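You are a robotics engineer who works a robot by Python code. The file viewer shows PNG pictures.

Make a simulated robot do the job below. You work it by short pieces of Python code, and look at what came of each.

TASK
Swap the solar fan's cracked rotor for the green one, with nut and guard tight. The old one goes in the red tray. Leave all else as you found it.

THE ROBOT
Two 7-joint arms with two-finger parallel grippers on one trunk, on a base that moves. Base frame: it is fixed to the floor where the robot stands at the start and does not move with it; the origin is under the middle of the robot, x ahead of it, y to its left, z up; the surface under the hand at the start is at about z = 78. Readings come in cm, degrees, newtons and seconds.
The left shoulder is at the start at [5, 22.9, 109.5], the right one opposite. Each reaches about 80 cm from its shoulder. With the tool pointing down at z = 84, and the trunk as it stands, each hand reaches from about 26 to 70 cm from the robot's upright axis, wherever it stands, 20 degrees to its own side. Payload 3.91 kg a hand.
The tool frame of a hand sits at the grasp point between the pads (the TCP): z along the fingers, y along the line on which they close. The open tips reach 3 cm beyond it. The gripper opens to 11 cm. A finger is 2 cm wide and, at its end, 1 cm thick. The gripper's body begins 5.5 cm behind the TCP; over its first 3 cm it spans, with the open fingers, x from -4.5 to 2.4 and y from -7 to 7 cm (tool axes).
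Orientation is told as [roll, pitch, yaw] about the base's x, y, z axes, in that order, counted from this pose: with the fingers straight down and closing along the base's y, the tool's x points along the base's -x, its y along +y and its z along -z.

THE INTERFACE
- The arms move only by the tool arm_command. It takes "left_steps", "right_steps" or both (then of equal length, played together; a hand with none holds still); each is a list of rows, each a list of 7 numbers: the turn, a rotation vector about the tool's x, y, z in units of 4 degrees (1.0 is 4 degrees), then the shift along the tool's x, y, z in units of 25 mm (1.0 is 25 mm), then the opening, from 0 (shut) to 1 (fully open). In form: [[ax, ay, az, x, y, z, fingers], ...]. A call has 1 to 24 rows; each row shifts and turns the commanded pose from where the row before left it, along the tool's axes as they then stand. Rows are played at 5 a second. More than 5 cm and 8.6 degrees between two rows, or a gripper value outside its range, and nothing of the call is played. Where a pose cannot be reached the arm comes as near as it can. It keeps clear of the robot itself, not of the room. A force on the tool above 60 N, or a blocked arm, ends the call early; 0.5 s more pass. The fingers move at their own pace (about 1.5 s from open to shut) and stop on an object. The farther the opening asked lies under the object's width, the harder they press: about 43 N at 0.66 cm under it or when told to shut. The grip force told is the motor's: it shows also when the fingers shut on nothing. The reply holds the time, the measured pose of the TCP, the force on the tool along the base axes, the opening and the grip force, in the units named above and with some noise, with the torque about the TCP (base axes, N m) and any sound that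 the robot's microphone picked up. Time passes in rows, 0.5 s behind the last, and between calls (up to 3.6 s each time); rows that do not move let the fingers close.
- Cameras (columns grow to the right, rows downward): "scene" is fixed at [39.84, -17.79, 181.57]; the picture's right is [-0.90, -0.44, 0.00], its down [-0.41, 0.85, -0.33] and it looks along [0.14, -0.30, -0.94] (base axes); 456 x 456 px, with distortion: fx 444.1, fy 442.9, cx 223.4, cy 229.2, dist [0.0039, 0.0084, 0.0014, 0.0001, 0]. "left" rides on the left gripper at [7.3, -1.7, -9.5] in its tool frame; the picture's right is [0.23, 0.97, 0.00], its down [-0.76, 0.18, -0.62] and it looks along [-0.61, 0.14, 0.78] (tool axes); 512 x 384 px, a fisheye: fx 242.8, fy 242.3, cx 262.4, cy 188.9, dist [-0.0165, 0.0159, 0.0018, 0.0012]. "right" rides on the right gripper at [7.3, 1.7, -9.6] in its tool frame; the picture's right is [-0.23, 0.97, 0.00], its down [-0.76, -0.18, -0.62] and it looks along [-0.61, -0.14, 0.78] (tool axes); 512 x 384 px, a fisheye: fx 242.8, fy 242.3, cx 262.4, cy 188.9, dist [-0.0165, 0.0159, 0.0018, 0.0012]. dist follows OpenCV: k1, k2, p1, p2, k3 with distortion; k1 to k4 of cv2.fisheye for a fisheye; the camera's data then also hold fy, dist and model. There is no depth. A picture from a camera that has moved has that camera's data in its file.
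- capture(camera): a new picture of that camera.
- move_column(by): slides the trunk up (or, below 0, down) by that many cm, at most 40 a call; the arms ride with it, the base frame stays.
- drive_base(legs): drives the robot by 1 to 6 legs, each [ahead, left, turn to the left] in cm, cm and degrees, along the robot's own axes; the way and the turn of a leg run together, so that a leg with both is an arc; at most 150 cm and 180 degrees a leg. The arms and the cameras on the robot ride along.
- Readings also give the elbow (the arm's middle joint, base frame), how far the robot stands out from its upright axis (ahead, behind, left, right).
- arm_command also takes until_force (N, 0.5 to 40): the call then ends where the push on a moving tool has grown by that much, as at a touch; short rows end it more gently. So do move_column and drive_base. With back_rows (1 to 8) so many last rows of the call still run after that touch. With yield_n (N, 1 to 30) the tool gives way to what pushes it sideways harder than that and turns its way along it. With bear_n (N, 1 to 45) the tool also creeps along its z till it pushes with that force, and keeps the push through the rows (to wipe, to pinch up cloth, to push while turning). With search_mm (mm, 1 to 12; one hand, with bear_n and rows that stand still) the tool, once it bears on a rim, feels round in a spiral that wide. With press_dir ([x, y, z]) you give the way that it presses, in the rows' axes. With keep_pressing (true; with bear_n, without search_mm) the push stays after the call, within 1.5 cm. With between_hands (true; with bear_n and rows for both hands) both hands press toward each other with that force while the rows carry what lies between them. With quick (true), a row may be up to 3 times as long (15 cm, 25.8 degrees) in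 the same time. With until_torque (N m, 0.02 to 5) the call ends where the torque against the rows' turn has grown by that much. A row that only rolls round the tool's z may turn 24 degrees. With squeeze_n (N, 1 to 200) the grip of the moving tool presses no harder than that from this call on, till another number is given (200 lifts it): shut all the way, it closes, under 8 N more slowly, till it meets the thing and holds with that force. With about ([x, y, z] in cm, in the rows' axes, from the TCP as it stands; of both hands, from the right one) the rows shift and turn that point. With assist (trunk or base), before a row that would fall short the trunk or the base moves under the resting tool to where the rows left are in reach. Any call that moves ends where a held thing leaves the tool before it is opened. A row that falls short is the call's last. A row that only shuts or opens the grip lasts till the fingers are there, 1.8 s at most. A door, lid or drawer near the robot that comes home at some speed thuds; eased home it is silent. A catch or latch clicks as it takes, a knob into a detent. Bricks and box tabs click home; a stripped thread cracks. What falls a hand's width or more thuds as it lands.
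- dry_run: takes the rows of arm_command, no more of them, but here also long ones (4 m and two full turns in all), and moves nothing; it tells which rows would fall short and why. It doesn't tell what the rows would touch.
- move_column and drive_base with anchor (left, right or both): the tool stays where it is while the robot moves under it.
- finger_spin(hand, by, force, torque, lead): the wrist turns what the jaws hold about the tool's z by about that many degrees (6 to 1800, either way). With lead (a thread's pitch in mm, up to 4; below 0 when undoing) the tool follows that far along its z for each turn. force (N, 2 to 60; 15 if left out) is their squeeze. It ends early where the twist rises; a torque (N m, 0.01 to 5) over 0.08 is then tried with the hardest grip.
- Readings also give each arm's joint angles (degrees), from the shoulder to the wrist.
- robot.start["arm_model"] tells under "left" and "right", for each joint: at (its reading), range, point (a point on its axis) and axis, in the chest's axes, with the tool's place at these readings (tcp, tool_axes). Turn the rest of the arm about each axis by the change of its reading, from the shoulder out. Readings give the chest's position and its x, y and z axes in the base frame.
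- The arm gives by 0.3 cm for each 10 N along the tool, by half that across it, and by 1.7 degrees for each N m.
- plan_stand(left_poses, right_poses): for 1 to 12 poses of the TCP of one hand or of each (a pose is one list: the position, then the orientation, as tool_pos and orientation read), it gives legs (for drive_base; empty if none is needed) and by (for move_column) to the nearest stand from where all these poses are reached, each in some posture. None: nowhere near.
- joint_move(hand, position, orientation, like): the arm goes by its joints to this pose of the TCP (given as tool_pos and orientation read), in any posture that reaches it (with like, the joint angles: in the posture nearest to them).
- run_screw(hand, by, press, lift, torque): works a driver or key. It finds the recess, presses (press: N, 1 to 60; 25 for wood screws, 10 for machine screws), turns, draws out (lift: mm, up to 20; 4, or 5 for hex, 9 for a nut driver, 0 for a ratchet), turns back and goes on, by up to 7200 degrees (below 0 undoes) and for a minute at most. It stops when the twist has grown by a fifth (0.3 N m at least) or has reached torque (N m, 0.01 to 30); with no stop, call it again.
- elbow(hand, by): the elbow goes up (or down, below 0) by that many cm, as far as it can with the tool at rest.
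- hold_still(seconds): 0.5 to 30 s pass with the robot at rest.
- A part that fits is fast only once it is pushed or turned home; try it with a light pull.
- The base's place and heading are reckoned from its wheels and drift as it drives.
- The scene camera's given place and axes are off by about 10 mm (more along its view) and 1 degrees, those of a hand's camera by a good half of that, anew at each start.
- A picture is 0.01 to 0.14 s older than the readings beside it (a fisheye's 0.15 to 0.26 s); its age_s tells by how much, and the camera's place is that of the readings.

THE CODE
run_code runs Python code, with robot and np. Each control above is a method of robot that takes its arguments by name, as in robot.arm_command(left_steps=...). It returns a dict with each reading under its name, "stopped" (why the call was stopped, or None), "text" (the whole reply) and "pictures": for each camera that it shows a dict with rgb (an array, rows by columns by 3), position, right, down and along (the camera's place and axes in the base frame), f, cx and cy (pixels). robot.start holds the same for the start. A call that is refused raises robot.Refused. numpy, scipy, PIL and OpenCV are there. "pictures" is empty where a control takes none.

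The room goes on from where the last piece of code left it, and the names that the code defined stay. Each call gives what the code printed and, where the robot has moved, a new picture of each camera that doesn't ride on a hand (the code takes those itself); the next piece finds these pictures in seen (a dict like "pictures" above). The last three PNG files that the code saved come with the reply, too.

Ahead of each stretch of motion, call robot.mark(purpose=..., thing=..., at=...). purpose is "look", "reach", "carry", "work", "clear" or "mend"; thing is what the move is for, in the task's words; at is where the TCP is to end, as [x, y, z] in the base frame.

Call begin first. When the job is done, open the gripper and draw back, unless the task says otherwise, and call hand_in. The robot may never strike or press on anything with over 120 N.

Request:
begin()

```text
The code runs in /workdir/runs/start0.
time: 0.0
left_tool_pos: [48.7, -2.61, 104.89]
left_orientation: [0.1, 0.0, 0.0]
left_wrist_force: [0.1, -0.4, -0.3]
left_torque: [-0.03, 0.0, 0.0]
left_grip_width: 11.02
left_gripper_force: 0.1
left_joint angles: [92.1, 1.0, -63.8, 68.8, 82.0, -115.2, 66.5]
left_elbow: [36.0, 21.65, 111.39]
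right_tool_pos: [36.74, -43.46, 104.97]
right_orientation: [0.0, 0.0, 0.0]
right_wrist_force: [1.0, -0.8, 0.2]
right_torque: [0.0, 0.03, -0.05]
right_grip_width: 10.99
right_gripper_force: 0.1
right_joint angles: [-3.9, 112.1, 14.2, 104.8, 113.9, -93.4, 19.0]
right_elbow: [7.78, -51.58, 121.33]
trunk travel left (down, up): [-31.5, 18.8]
robot x, y, heading: [-0.1, -0.47, 0.3]
stands out: [53.2, 29.5, 29.5, 58.2]
chest position: [0.06, -0.05, 109.5]
chest axes: [[1.0, 0.0, 0.0], [0.0, 1.0, 0.0], [0.0, 0.0, 1.0]]
at 0 s; pictures: scene
```

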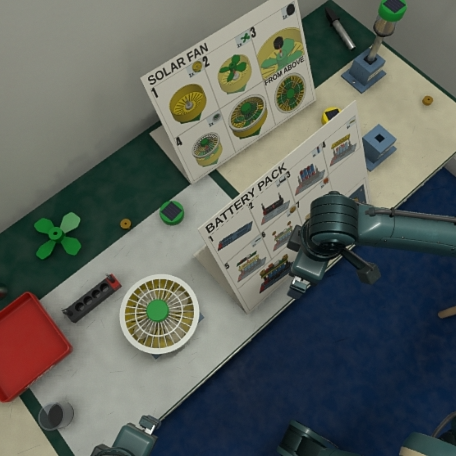

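```python
from PIL import Image
import cv2
print(robot.start.keys())
print(robot.start['arm_model'])
pics={}
for c in ['scene','left','right']:
    r=robot.capture(camera=c)
    print(r['text'])
    p=r['pictures'][c]; pics[c]=p
    print({k:v for k,v in p.items() if k!='rgb'})
Image.fromarray(pics['scene']['rgb']).resize((1368,1368),Image.LANCZOS).save('scene.png')
Image.fromarray(pics['left']['rgb']).resize((1024,768),Image.LANCZOS).save('left.png')
Image.fromarray(pics['right']['rgb']).resize((1024,768),Image.LANCZOS).save('right.png')
```

```text
dict_keys(['stopped', 'text', 'time', 'left_tool_pos', 'left_orientation', 'left_wrist_force', 'left_torque', 'left_grip_width', 'left_gripper_force', 'left_joint angles', 'left_elbow', 'right_tool_pos', 'right_orientation', 'right_wrist_force', 'right_torque', 'right_grip_width', 'right_gripper_force', 'right_joint angles', 'right_elbow', 'trunk travel left (down, up)', 'robot x, y, heading', 'stands out', 'chest position', 'chest axes', 'pictures', 'arm_model'])
{'left': {'at': [92.06, 1.03, -63.82, 68.82, 82.0, -115.17, 66.53], 'range': [[-66.0, 170.0], [-23.0, 147.0], [-147.0, 147.0], [2.0, 144.0], [-164.0, 164.0], [-115.0, 115.0], [-172.0, 172.0]], 'point': [[5.0, 16.46, 0.0], [5.0, 22.9, 0.0], [14.29, 23.07, 0.33], [35.98, 21.66, 2.0], [41.31, 14.38, 5.82], [48.68, -2.56, 14.48], [48.68, -2.56, 8.98]], 'axis': [[0.0, -1.0, 0.0], [-0.0359, 0.0, 0.9994], [-0.9992, -0.018, -0.0359], [0.0402, -0.4411, -0.8966], [-0.3613, 0.8302, -0.4246], [-0.9169, -0.399, 0.0001], [0.0004, -0.0006, 1.0]], 'slides': [False, False, False, False, False, False, False], 'tcp': [48.67, -2.55, -4.52], 'tool_axes': [[-1.0, -0.0007, 0.0004], [-0.0007, 1.0, 0.0006], [-0.0004, 0.0006, -1.0]]}, 'right': {'at': [-3.9, 112.13, 14.18, 104.79, 113.89, -93.38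, 19.01], 'range': [[-66.0, 170.0], [-23.0, 147.0], [-147.0, 147.0], [2.0, 144.0], [-164.0, 164.0], [-115.0, 115.0], [-172.0, 172.0]], 'point': [[5.0, -16.46, 0.0], [5.0, -22.9, 0.0], [5.24, -31.52, 3.49], [7.76, -51.43, 11.97], [17.37, -50.05, 13.35], [36.62, -43.41, 14.55], [36.62, -43.41, 9.05]], 'axis': [[0.0, -1.0, 0.0], [-0.9977, 0.0, 0.068], [0.0256, -0.9264, 0.3758], [-0.1832, 0.3652, 0.9127], [0.9436, 0.3256, 0.0592], [0.3262, -0.9453, 0.0], [0.0001, 0.0001, -1.0]], 'slides': [False, False, False, False, False, False, False], 'tcp': [36.62, -43.41, -4.45], 'tool_axes': [[-1.0, -0.0005, -0.0001], [-0.0005, 1.0, 0.0001], [0.0001, 0.0001, -1.0]]}}
taken
{'position': array([ 39.84, -17.79, 181.57]), 'right': array([-0.8984, -0.4392,  0.    ]), 'down': array([-0.4147,  0.8483, -0.3293]), 'along': array([ 0.1446, -0.2958, -0.9442]), 'f': 444.1, 'cx': 223.4, 'cy': 229.2, 'fy': 442.9, 'dist': array([0.0039, 0.0084, 0.0014, 0.0001, 0.    ]), 'model': 'radial', 'age_s': 0.11}
taken
{'position': array([ 41.37,  -4.2 , 114.54]), 'right': array([-2.289e-01,  9.735e-01,  8.000e-04]), 'down': array([0.7613, 0.1786, 0.6233]), 'along': array([ 0.6066,  0.1433, -0.782 ]), 'f': 242.8, 'cx': 262.4, 'cy': 188.9, 'fy': 242.3, 'dist': array([-0.0165,  0.0159,  0.0018,  0.0012]), 'model': 'fisheye', 'age_s': 0.236}
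taken
{'position': array([ 29.37, -41.73, 114.66]), 'right': array([ 0.2285,  0.9736, -0.0014]), 'down': array([ 0.76  , -0.1774,  0.6252]), 'along': array([ 0.6084, -0.1439, -0.7805]), 'f': 242.8, 'cx': 262.4, 'cy': 188.9, 'fy': 242.3, 'dist': array([-0.0165,  0.0159,  0.0018,  0.0012]), 'model': 'fisheye', 'age_s': 0.222}
at 0 s; pictures: scene.png, left.png, right.png
```

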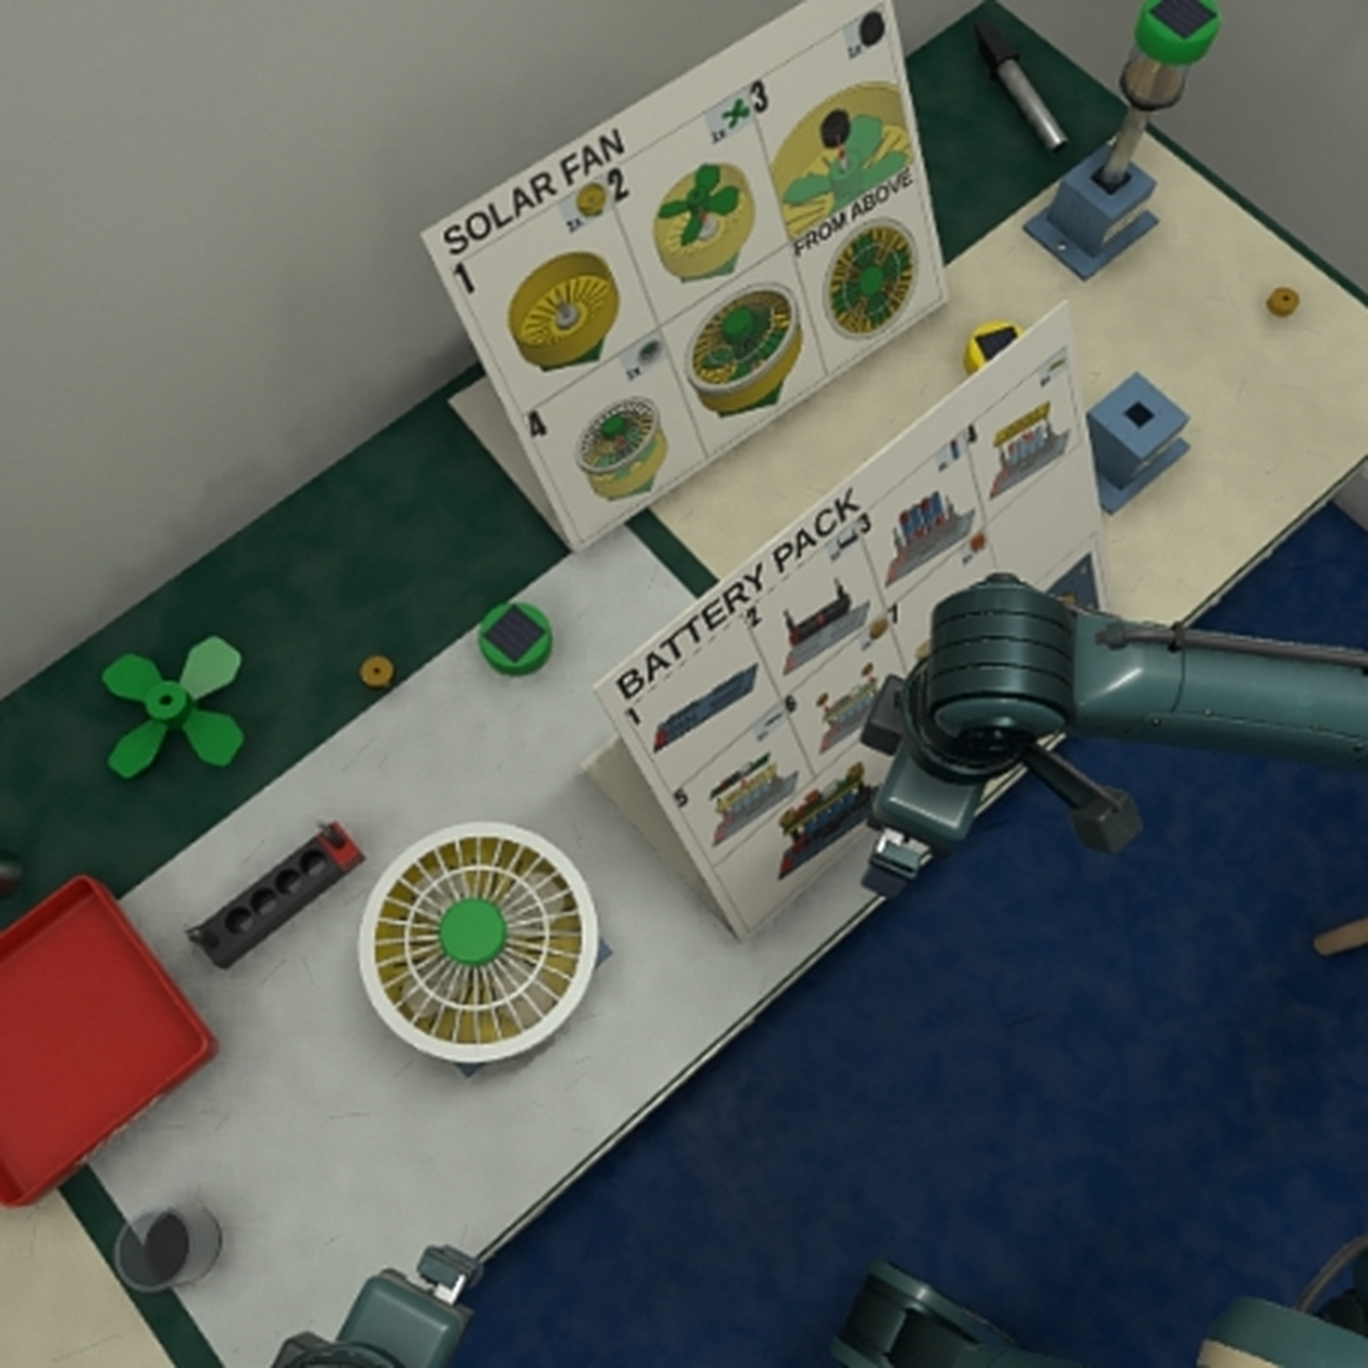

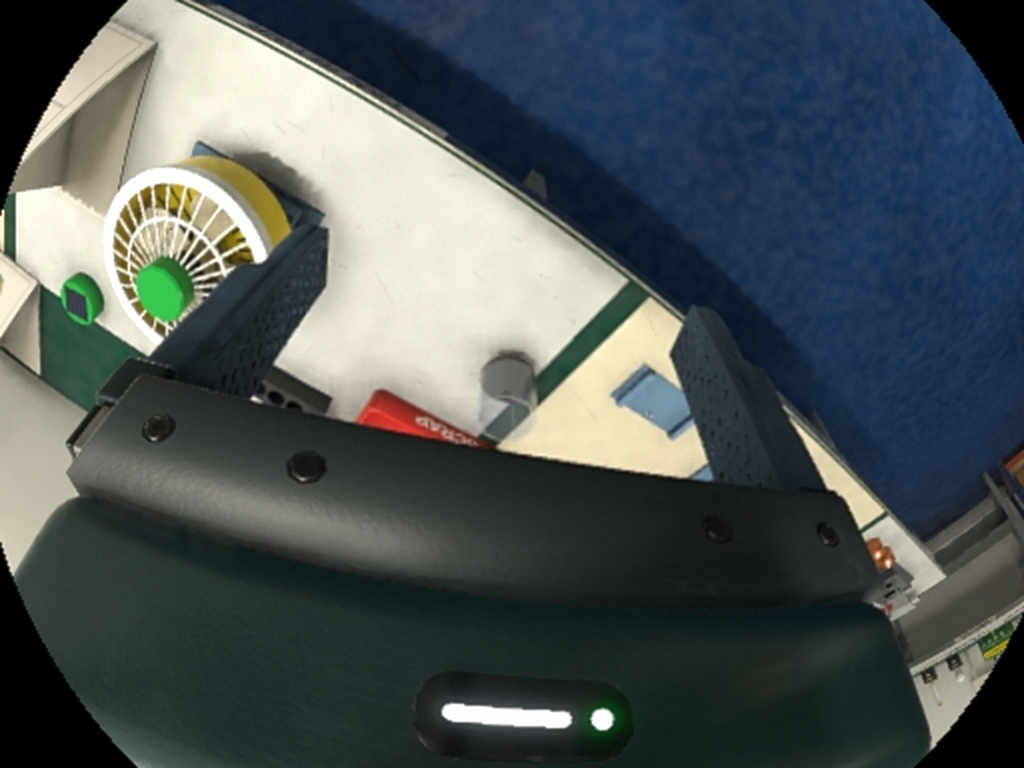

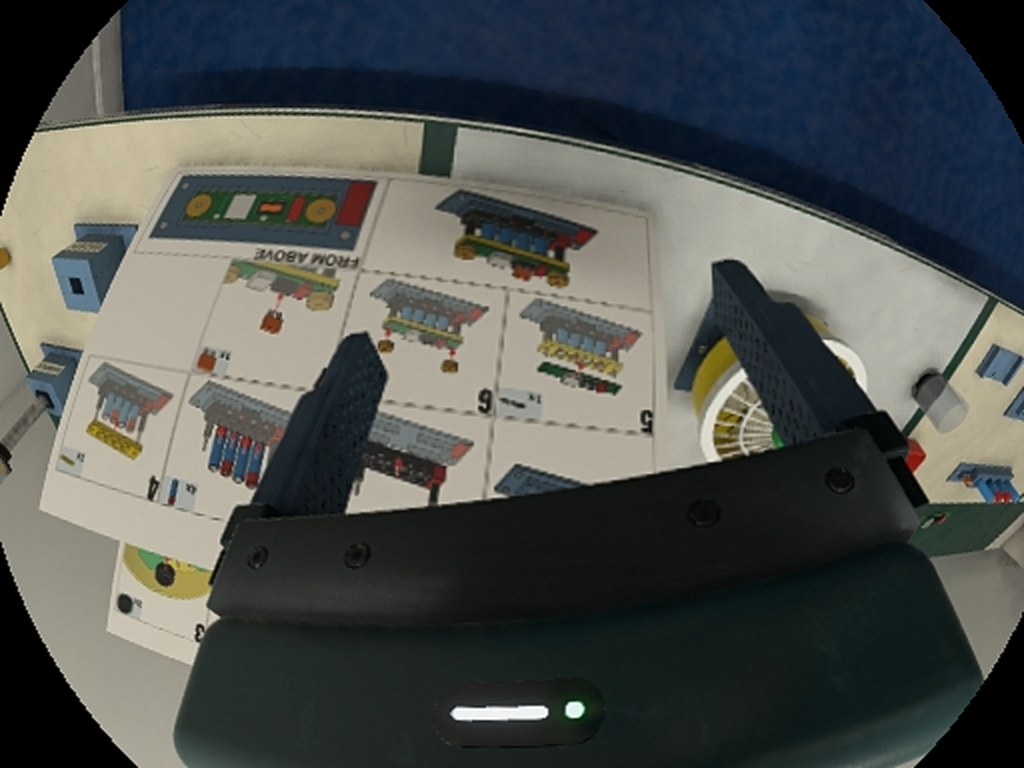

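```python
def cap(c,n=1):
    ims=[]
    for i in range(n):
        p=robot.capture(camera=c)['pictures'][c]; ims.append(p['rgb'].astype(float))
    p=dict(p); p['rgb']=np.clip(np.mean(ims,0),0,255).astype(np.uint8); return p
def crop(p,x0,y0,x1,y1,s,name,rot=0):
    im=Image.fromarray(p['rgb'] if isinstance(p,dict) else p).crop((x0,y0,x1,y1)).resize((int((x1-x0)*s),int((y1-y0)*s)),Image.BICUBIC)
    if rot: im=im.rotate(rot,expand=True,resample=Image.BICUBIC)
    im.save(name)
S0=cap('scene',12)
crop(S0,130,0,330,190,7,'a.png',-28)
crop(S0,105,260,215,370,10,'b.png')
crop(S0,20,190,140,330,9,'c.png')
```

```text
at 0 s; pictures: a.png, b.png, c.png
```

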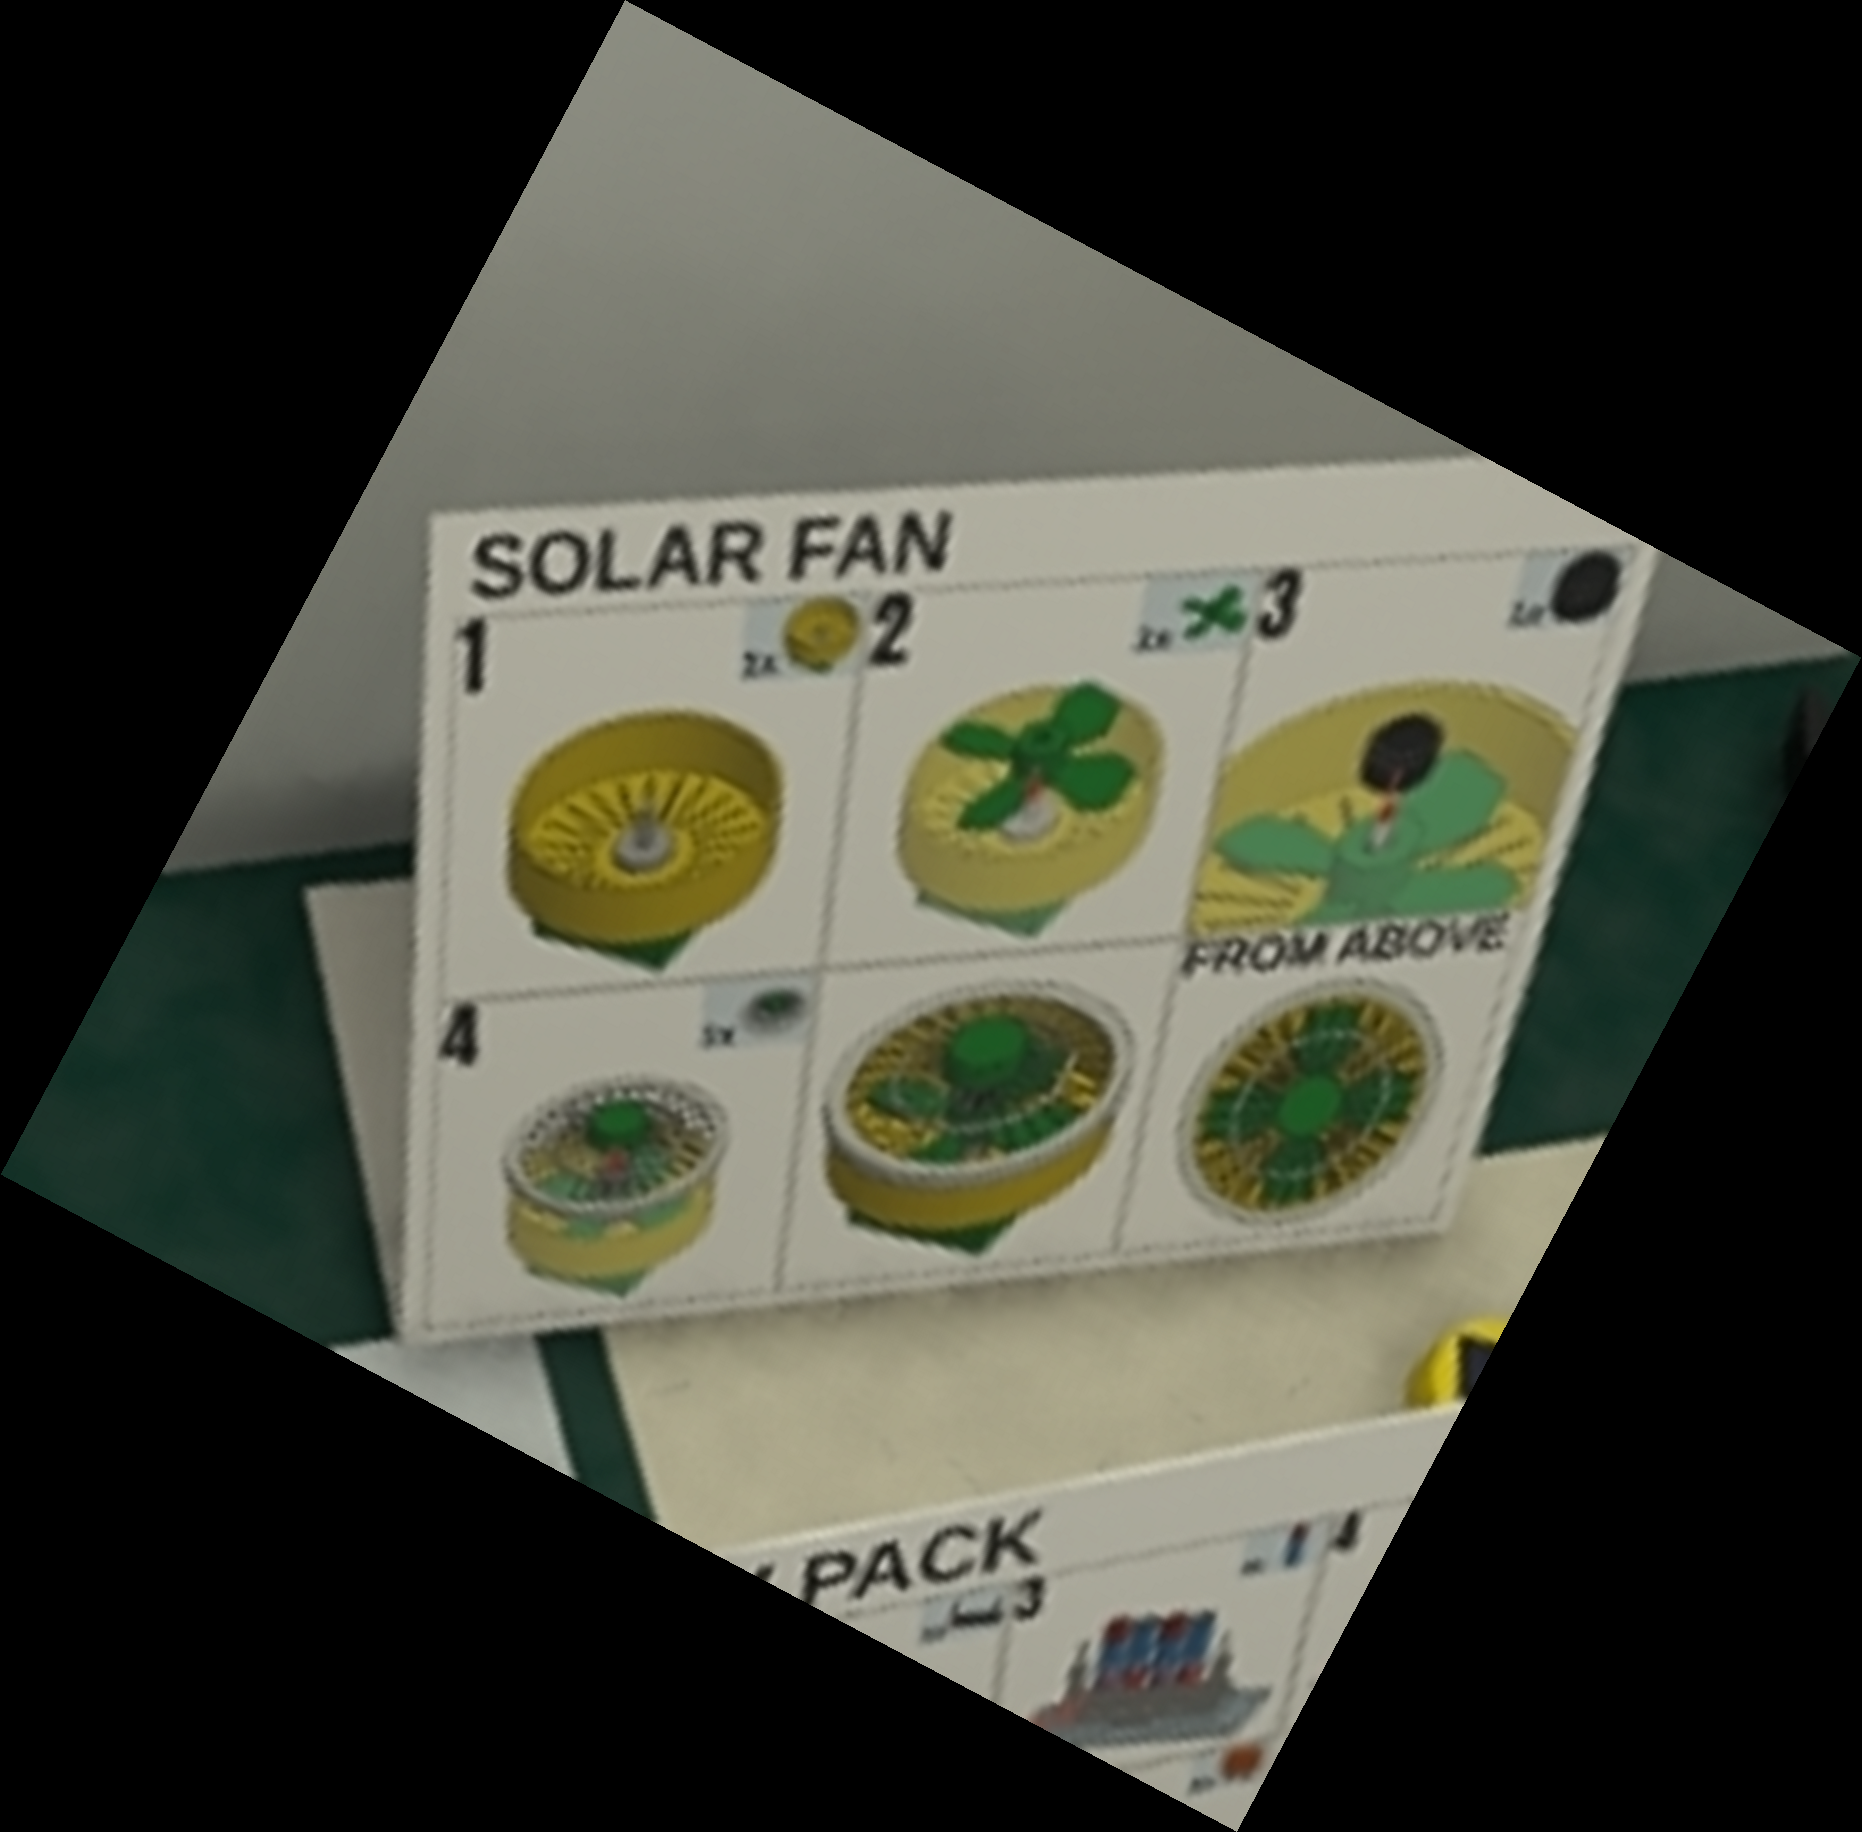

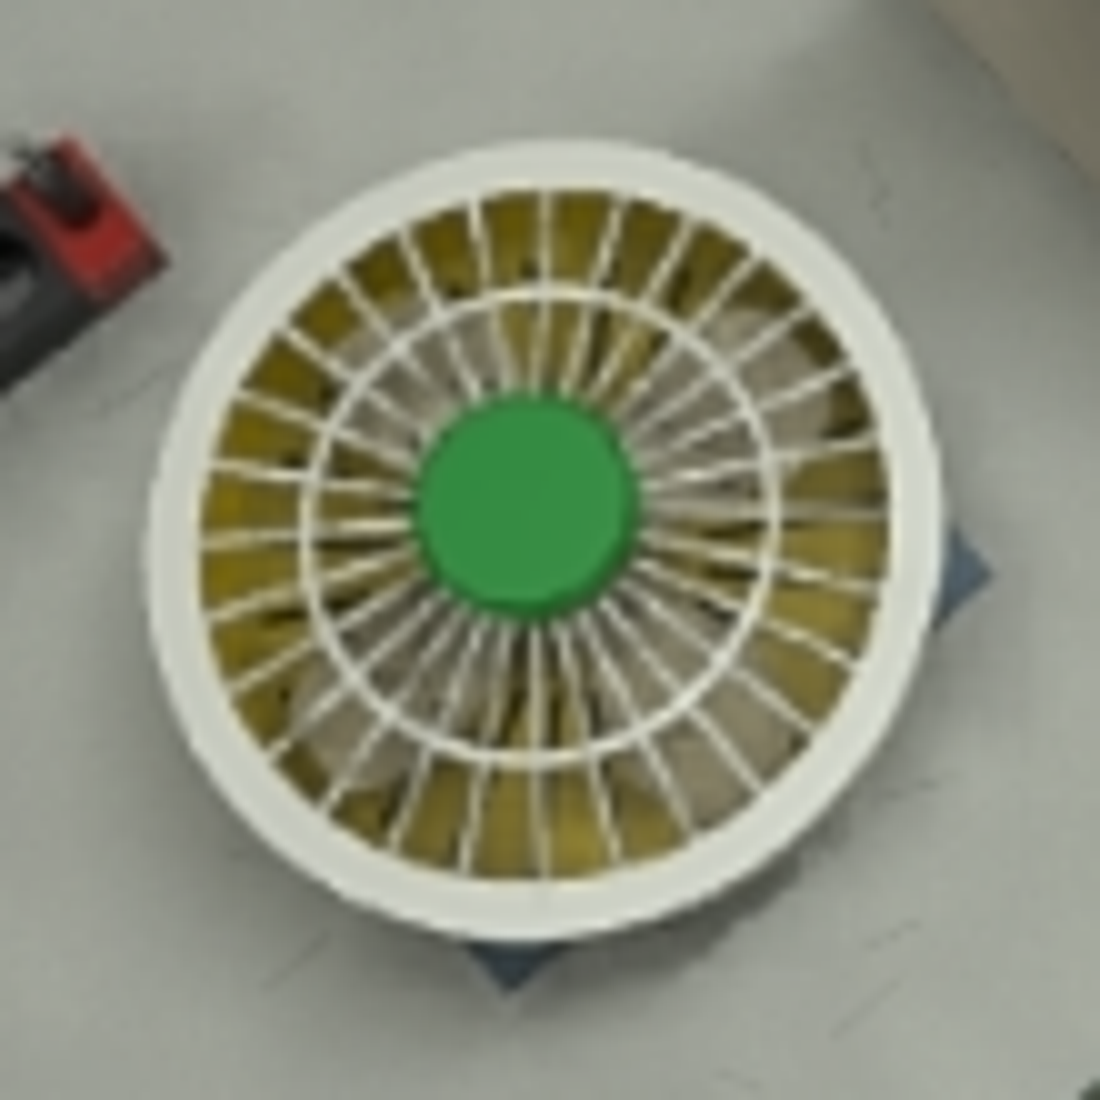

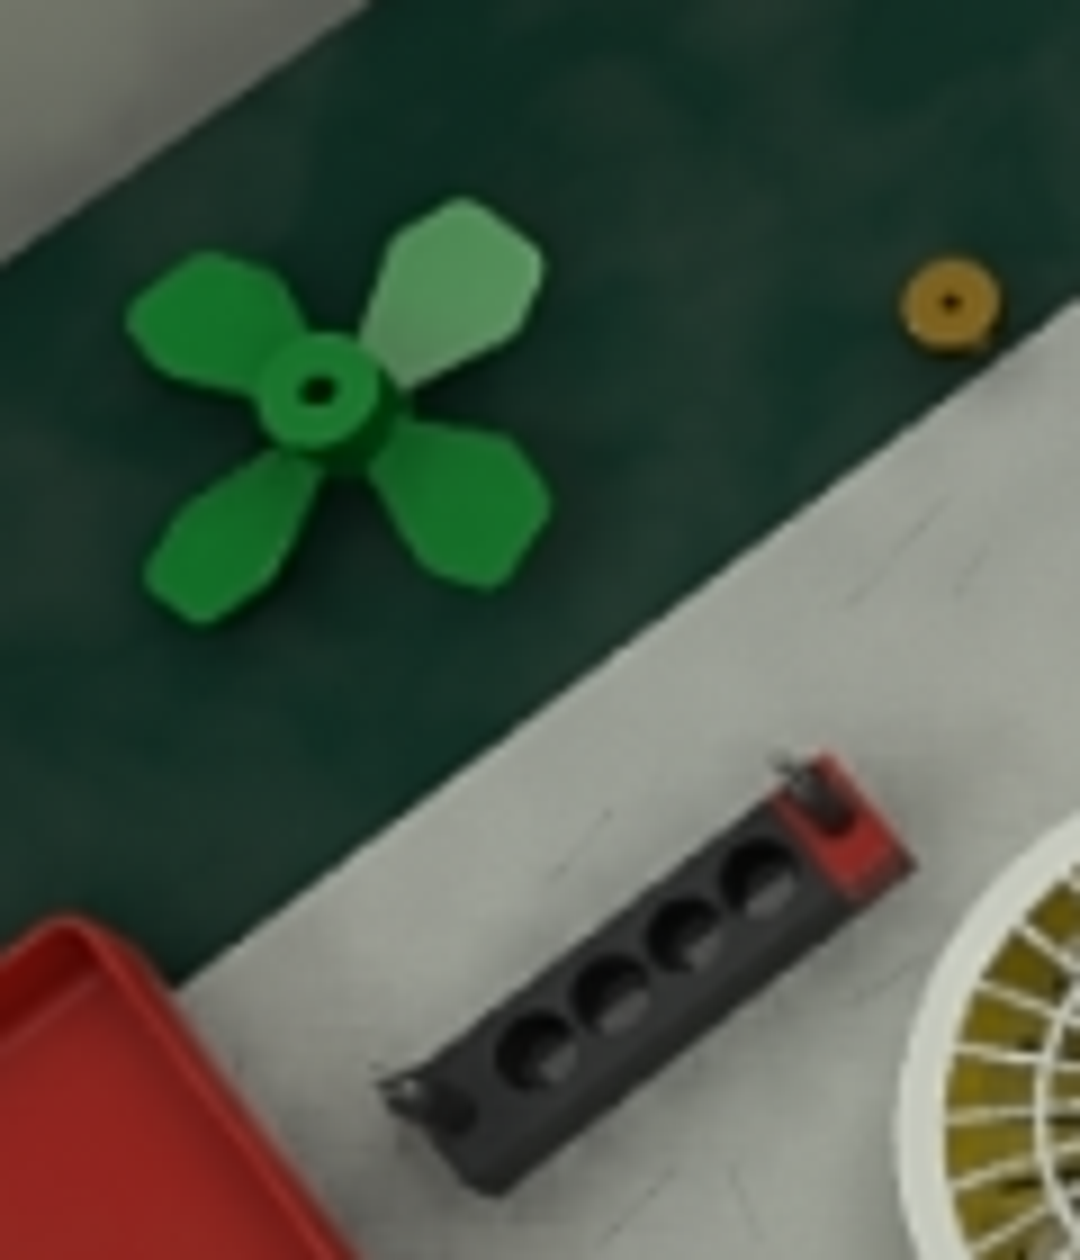

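```python
from scipy.spatial.transform import Rotation as Rot
np.set_printoptions(precision=2,suppress=True)
def KD(p):
    return np.array([[p['f'],0,p['cx']],[0,p['fy'],p['cy']],[0,0,1.]]),np.array(p['dist'],float)
def camR(p):
    M=np.array([p['right'],p['down'],p['along']]).T
    u,s,vt=np.linalg.svd(M); return u@vt
def ray(p,u,v):
    K,D=KD(p); pt=np.array([[[u,v]]],float)
    if p['model']=='fisheye': n=cv2.fisheye.undistortPoints(pt,K,D)[0,0]
    else: n=cv2.undistortPoints(pt,K,D)[0,0]
    d=camR(p)@np.array([n[0],n[1],1]); return np.array(p['position'],float),d/np.linalg.norm(d)
def onz(p,u,v,z):
    o,d=ray(p,u,v); return o+d*(z-o[2])/d[2]
def proj(p,X):
    X=np.atleast_2d(np.array(X,float)); K,D=KD(p)
    c=(X-p['position'])@camR(p)
    if p['model']=='fisheye':
        r=np.hypot(c[:,0],c[:,1]); th=np.arctan2(r,c[:,2]); td=th*(1+D[0]*th**2+D[1]*th**4+D[2]*th**6+D[3]*th**8)
        s=td/np.maximum(r,1e-9)
        return np.c_[K[0,0]*c[:,0]*s+K[0,2],K[1,1]*c[:,1]*s+K[1,2]]
    return cv2.projectPoints(c,np.zeros(3),np.zeros(3),K,D)[0][:,0]
def tri(obs):
    A=np.zeros((3,3));b=np.zeros(3);rs=[]
    for p,u,v in obs:
        o,d=ray(p,u,v); M=np.eye(3)-np.outer(d,d); A+=M;b+=M@o; rs.append((o,M))
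    X=np.linalg.solve(A,b); return X,[round(float(np.linalg.norm(M@(X-o))),2) for o,M in rs]
L0=cap('left',8); R0=cap('right',8)
print('knob',tri([(S0,105+52.3-.5,260+50.0-.5),(L0,79.5,146)]))
print('solar cap',tri([(S0,171.5,210.5),(L0,37.5,151.5)]))
for n,(u,v,z) in dict(rotor=(55,233,81),tray1=(29,292,81),tray2=(72,349,81),tray3=(4,401,81),cup=(57,414,78),brass=(125,223,79),edge1=(165,418,78),edge2=(290,303,78),holderA=(70,320,78),holderB=(120,285,78),bp1=(248,313,78),bp2=(193,256,78),base1=(156,359,78),base2=(204,317,78),wall1=(0,232,78),wall2=(150,125,78)).items():
    print(n,onz(S0,u,v,z))
print('card top',tri([(S0,198,228),(S0,198,228.01)]) if 0 else '')
crop(L0,20,50,180,210,7,'a.png')
crop(R0,320,130,480,250,7,'b.png')
```

```text
knob (array([ 57.94, -24.77,  91.5 ]), [0.25, 0.25])
solar cap (array([ 68.6 , -48.17,  80.95]), [0.15, 0.15])
rotor [ 90.98 -30.78  81.  ]
tray1 [ 88.43 -16.17  81.  ]
tray2 [72.79 -9.76 81.  ]
tray3 [79.9   5.46 81.  ]
cup [69.34  3.36 78.  ]
brass [ 77.99 -40.76  79.  ]
edge1 [48.08 -6.1  78.  ]
edge2 [ 33.72 -40.64  78.  ]
holderA [ 77.69 -14.8   78.  ]
holderB [ 71.52 -26.92  78.  ]
bp1 [ 41.54 -34.23  78.  ]
bp2 [ 59.29 -40.83  78.  ]
base1 [ 55.71 -15.91  78.  ]
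base2 [ 50.28 -28.94  78.  ]
wall1 [104.8  -25.47  78.  ]
wall2 [ 86.54 -68.33  78.  ]
card top
at 0 s; pictures: a.png, b.png
```

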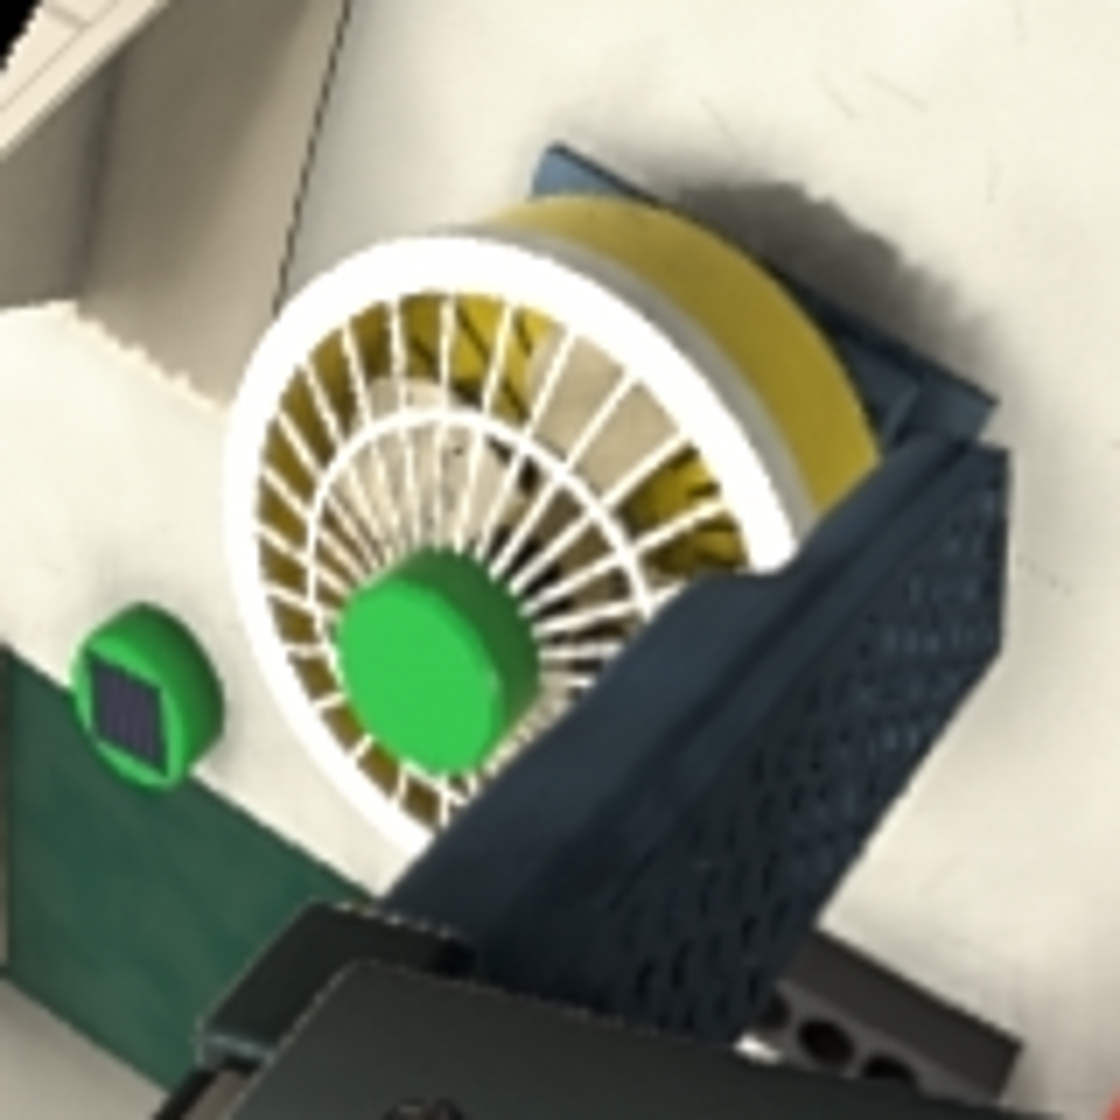

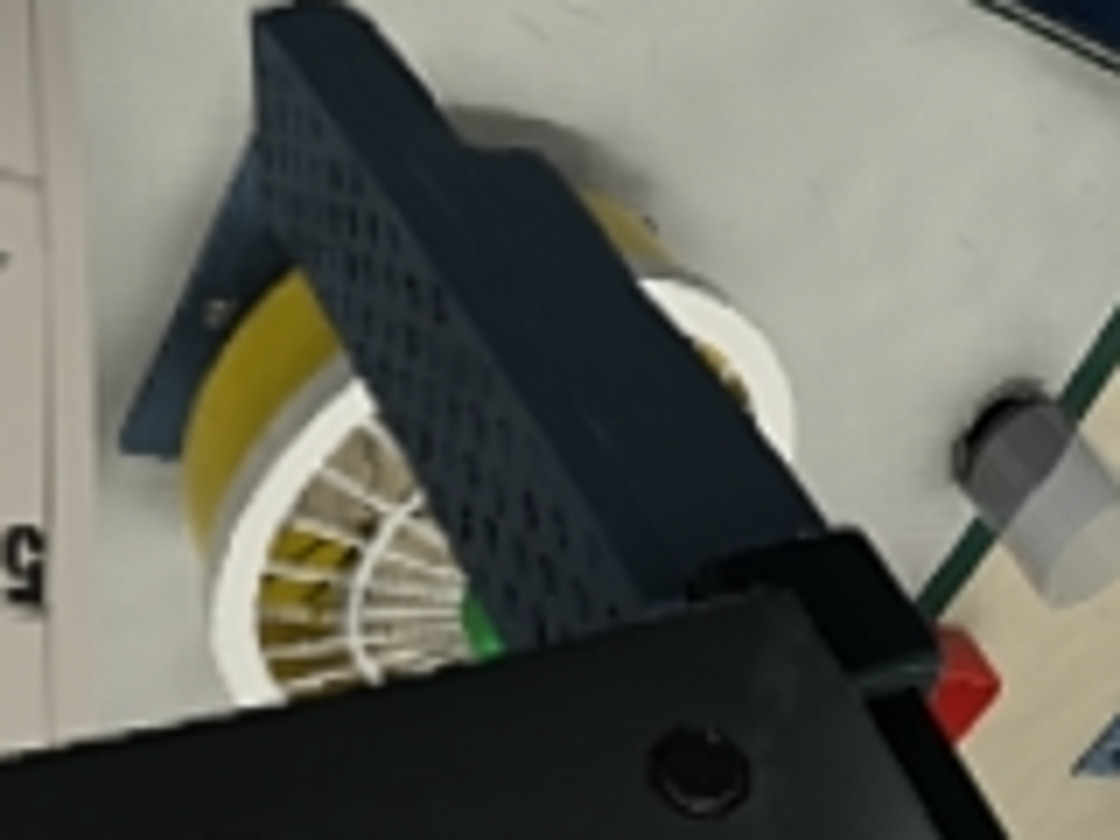

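```python
print('card top far',tri([(S0,355,100),(R0,20,255)]))
print('card bottom near',tri([(S0,248,313),(R0,327,107),(L0,78,21)]))
print('base corner',tri([(S0,204,317),(L0,99,70.5)]),tri([(S0,155.5,359),(L0,162.5,107)]))
print('tray corner',tri([(S0,72,349),(L0,190,196)]))
print('leg',onz(L0,267,87,0),onz(L0,405,206,0))
for poses in ([[91,-30.8,82,0,0,-22],[91,-30.8,92,0,0,-22],[58,-24.8,100,0,0,-22],[58,-24.8,86,0,0,-22],[84,-5,84,0,0,0],[59.5,-5.5,84,0,0,0]],):
    print(robot.plan_stand(left_poses=poses)['text'])
    print(robot.plan_stand(left_poses=poses,right_poses=[[58,-24.8,100,0,0,-22],[58,-24.8,88,0,0,-22]])['text'])
    print(robot.plan_stand(right_poses=poses)['text'])
crop(L0,200,20,512,330,4,'a.png')
crop(R0,0,0,512,160,3,'b.png')
```

```text
card top far (array([ 40.45, -78.47, 104.61]), [0.74, 0.74])
card bottom near (array([ 42.4 , -34.32,  79.16]), [0.92, 1.08, 0.33])
base corner (array([ 50.32, -28.64,  80.14]), [0.27, 0.27]) (array([ 55.13, -15.99,  81.89]), [0.11, 0.11])
tray corner (array([ 72.49, -10.31,  81.01]), [0.61, 0.61])
leg [69.48  4.74  0.  ] [121.95 122.68   0.  ]
legs: [[22.5, -30.0, 0.0], [0.0, 0.0, -30.0]]
by: 0.0
legs: None
by: None
legs: [[30.0, 0.0, 0.0], [0.0, 0.0, 15.0]]
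by: -20.0
at 0 s; pictures: scene, a.png, b.png
```

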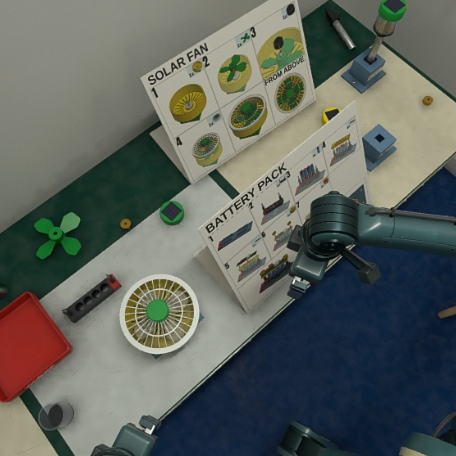

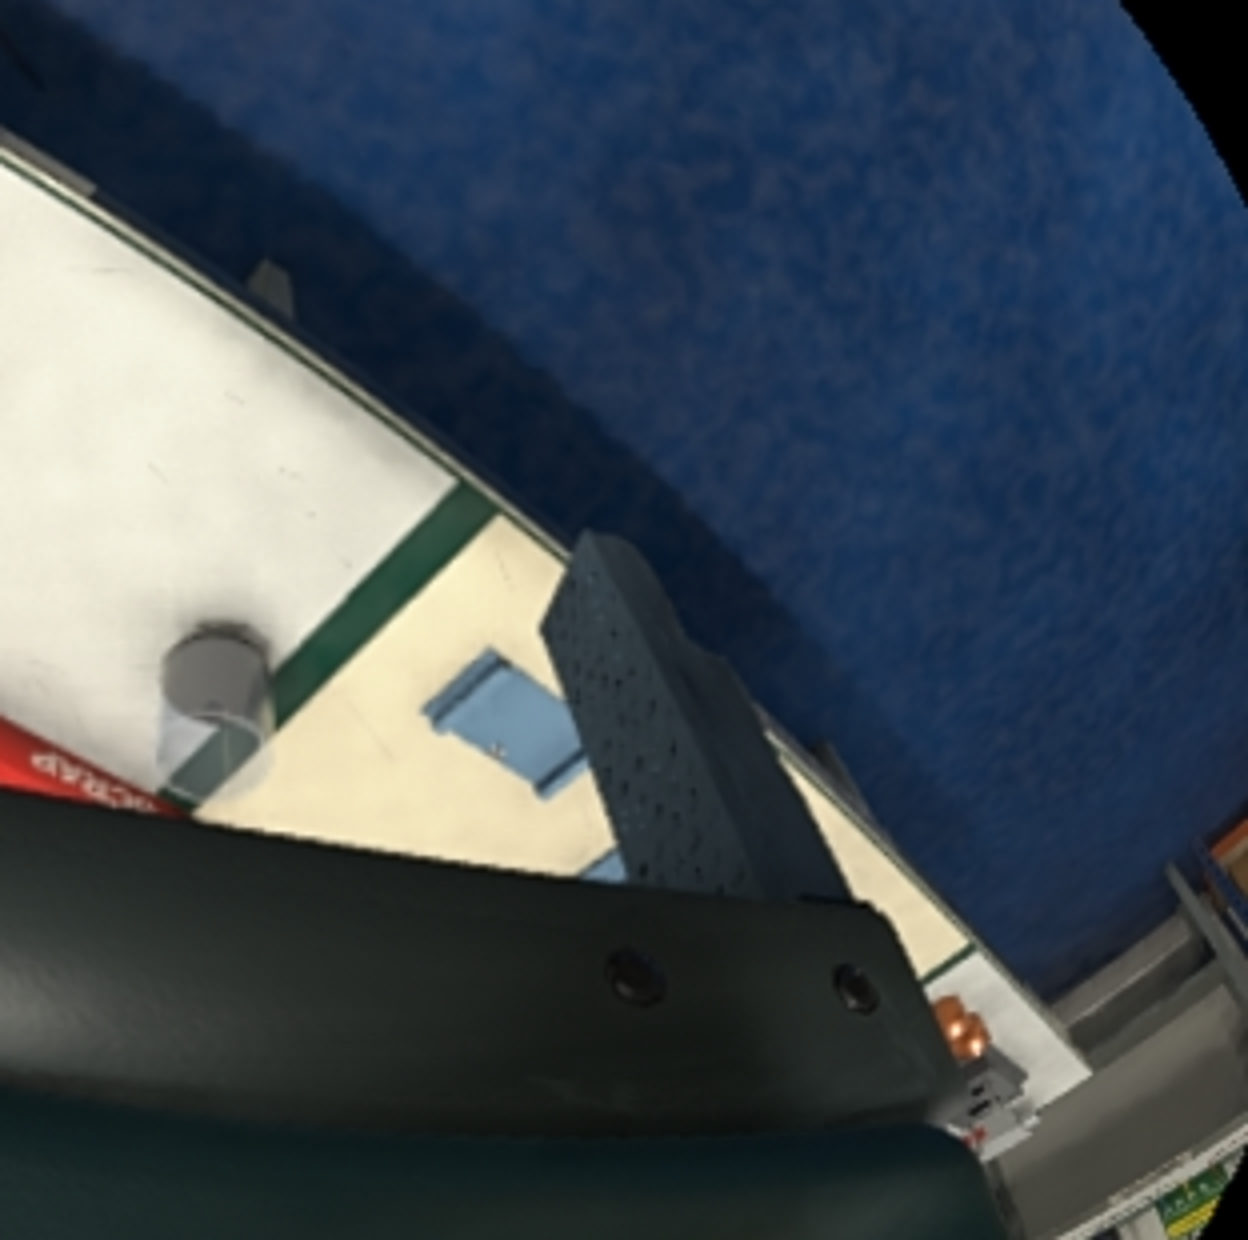

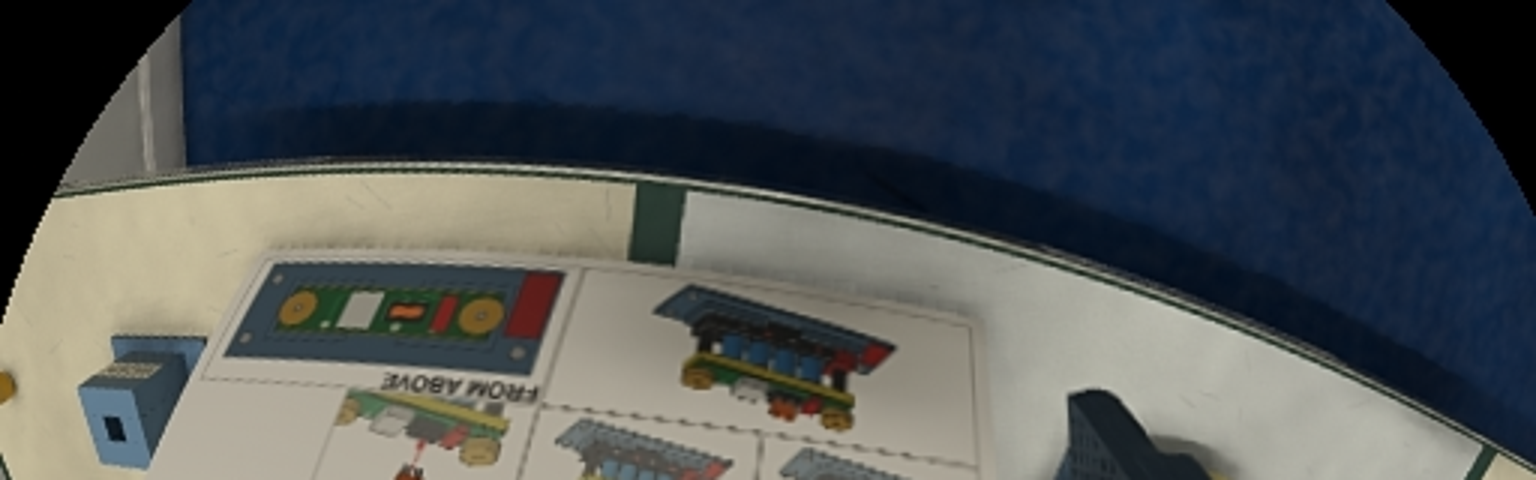

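```python
from scipy.optimize import least_squares
AM=robot.start['arm_model']
R0m=np.diag([-1.,1,-1])
def Rof(o): return Rot.from_euler('xyz',o,degrees=True).as_matrix()@R0m
def oof(R): return Rot.from_matrix(R@R0m.T).as_euler('xyz',degrees=True)
def fk(h,q):
    m=AM[h]; R=np.eye(3); t=np.zeros(3); pts=[]
    for i in range(7):
        p=np.array(m['point'][i]); a=np.array(m['axis'][i]); a=a/np.linalg.norm(a)
        pts.append(R@p+t)
        Ri=Rot.from_rotvec(a*np.radians(q[i]-m['at'][i])).as_matrix()
        t=R@(p-Ri@p)+t; R=R@Ri
    return R@np.array(m['tcp'])+t, R@np.array(m['tool_axes']).T, np.array(pts)
def ik(h,stand,P,o,q0):
    x,y,hd,z=stand; Rz=Rot.from_euler('z',hd,degrees=True).as_matrix()
    p=Rz.T@(np.array(P)-[x,y,z]); R=Rz.T@Rof(o); rg=np.array(AM[h]['range'])
    q0=np.clip(q0,rg[:,0]+3.1,rg[:,1]-3.1)
    def f(q):
        a,b,_=fk(h,q); return np.r_[a-p,20*Rot.from_matrix(b@R.T).as_rotvec(),0.002*(q-q0)]
    s=least_squares(f,q0,bounds=(rg[:,0]+3,rg[:,1]-3))
    return s.x,np.linalg.norm(s.fun[:6]),Rz@fk(h,s.x)[2][3]+[x,y,z]
n=np.array([.923,-.384]); l=np.array([.384,.923])
print('card top near',onz(S0,198,228,104),'wood leg',onz(S0,440,314,0))
T={'fanhi':[58,-24.8,102],'fan':[58,-24.8,87],'guard':[59.5,-5.5,83],'tray':[82,-5,83],'rot':[91,-30.8,82],'rothi':[88,-30.8,96]}
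for dep,lat,hd in [(27,-14,-50),(26,-14,-55),(28,-18,-48),(25,-10,-60)]:
    xy=dep*n+lat*l; st=(xy[0],xy[1],hd,109.5); print(st)
    q=np.array(AM['left']['at'])
    for k,P in T.items():
        q,e,el=ik('left',st,P,[0,0,hd],q); print('  ',k,q.round(0),round(e,2),el)
```

```text
card top near [ 56.05 -40.24 104.  ] wood leg [-27.16 -80.5    0.  ]
(np.float64(19.544999999999998), np.float64(-23.29), -50, 109.5)
   fanhi [  88.   80.  -57.  140.  114. -109.   65.] 0.0 [ 68.12   1.41 110.32]
   fan [ 61.  83. -70. 141.  85. -89.  58.] 1.65 [ 67.19   3.02 107.3 ]
   guard [ 52. 131. -94. 141.  83. -51.  11.] 1.8 [ 49.75  14.92 120.88]
   tray [ 59. 107. -82.  98.  96. -67.  -9.] 0.0 [ 59.67  11.57 113.44]
   rot [ 76.  59. -83.  61.  86. -82.   1.] 0.0 [ 70.9   -8.89 105.4 ]
   rothi [  90.   64.  -79.   73.   87. -100.    8.] 0.0 [ 70.84  -6.68 109.76]
(np.float64(18.622), np.float64(-22.906), -55, 109.5)
   fanhi [  92.   88.  -61.  141.  116. -109.   57.] 0.26 [ 67.08   1.77 110.56]
   fan [ 62.  91. -72. 141.  87. -84.  50.] 2.19 [ 66.43   2.86 109.5 ]
   guard [  56.  138. -100.  141.   83.  -50.    2.] 1.39 [ 48.14  13.71 121.44]
   tray [ 63. 113. -88.  97.  98. -65. -17.] 0.0 [ 59.19  10.3  114.22]
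   rot [ 77.  67. -87.  63.  90. -80.  -4.] 0.0 [ 70.81  -9.19 106.41]
   rothi [  91.   72.  -81.   75.   88. -100.    3.] 0.0 [ 70.51  -6.85 110.07]
(np.float64(18.932000000000002), np.float64(-27.366), -48, 109.5)
   fanhi [  91.   87.  -60.  141.  116. -109.   58.] 0.31 [ 64.4    2.52 110.57]
   fan [ 62.  90. -71. 141.  87. -85.  51.] 2.25 [ 63.61   3.58 109.2 ]
   guard [ 59. 136. -99. 141.  80. -54.   6.] 0.22 [ 44.33  13.03 120.03]
   tray [ 66. 107. -88.  94.  96. -69. -14.] 0.0 [ 57.6    9.19 112.35]
   rot [ 78.  61. -88.  61.  89. -80.  -0.] 0.0 [ 69.69 -10.24 106.15]
   rothi [ 92.  67. -83.  74.  88. -99.   7.] 0.0 [ 69.3   -7.73 110.33]
(np.float64(19.235000000000003), np.float64(-18.83), -60, 109.5)
   fanhi [  91.   87.  -60.  141.  115. -109.   59.] 0.15 [ 70.07   0.6  110.57]
   fan [ 62.  89. -72. 141.  86. -85.  52.] 2.08 [ 69.53   1.82 109.02]
   guard [  51.  137. -100.  141.   86.  -46.    1.] 2.79 [ 52.75  14.13 122.63]
   tray [ 57. 117. -87. 102. 100. -61. -17.] 0.0 [ 61.2   11.42 116.19]
   rot [ 75.  70. -85.  65.  89. -80.  -5.] 0.0 [ 72.25  -7.93 106.42]
   rothi [  89.   75.  -79.   76.   87. -100.    1.] 0.0 [ 72.08  -5.85 109.75]
at 0 s; pictures: none, as the robot has not moved
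```

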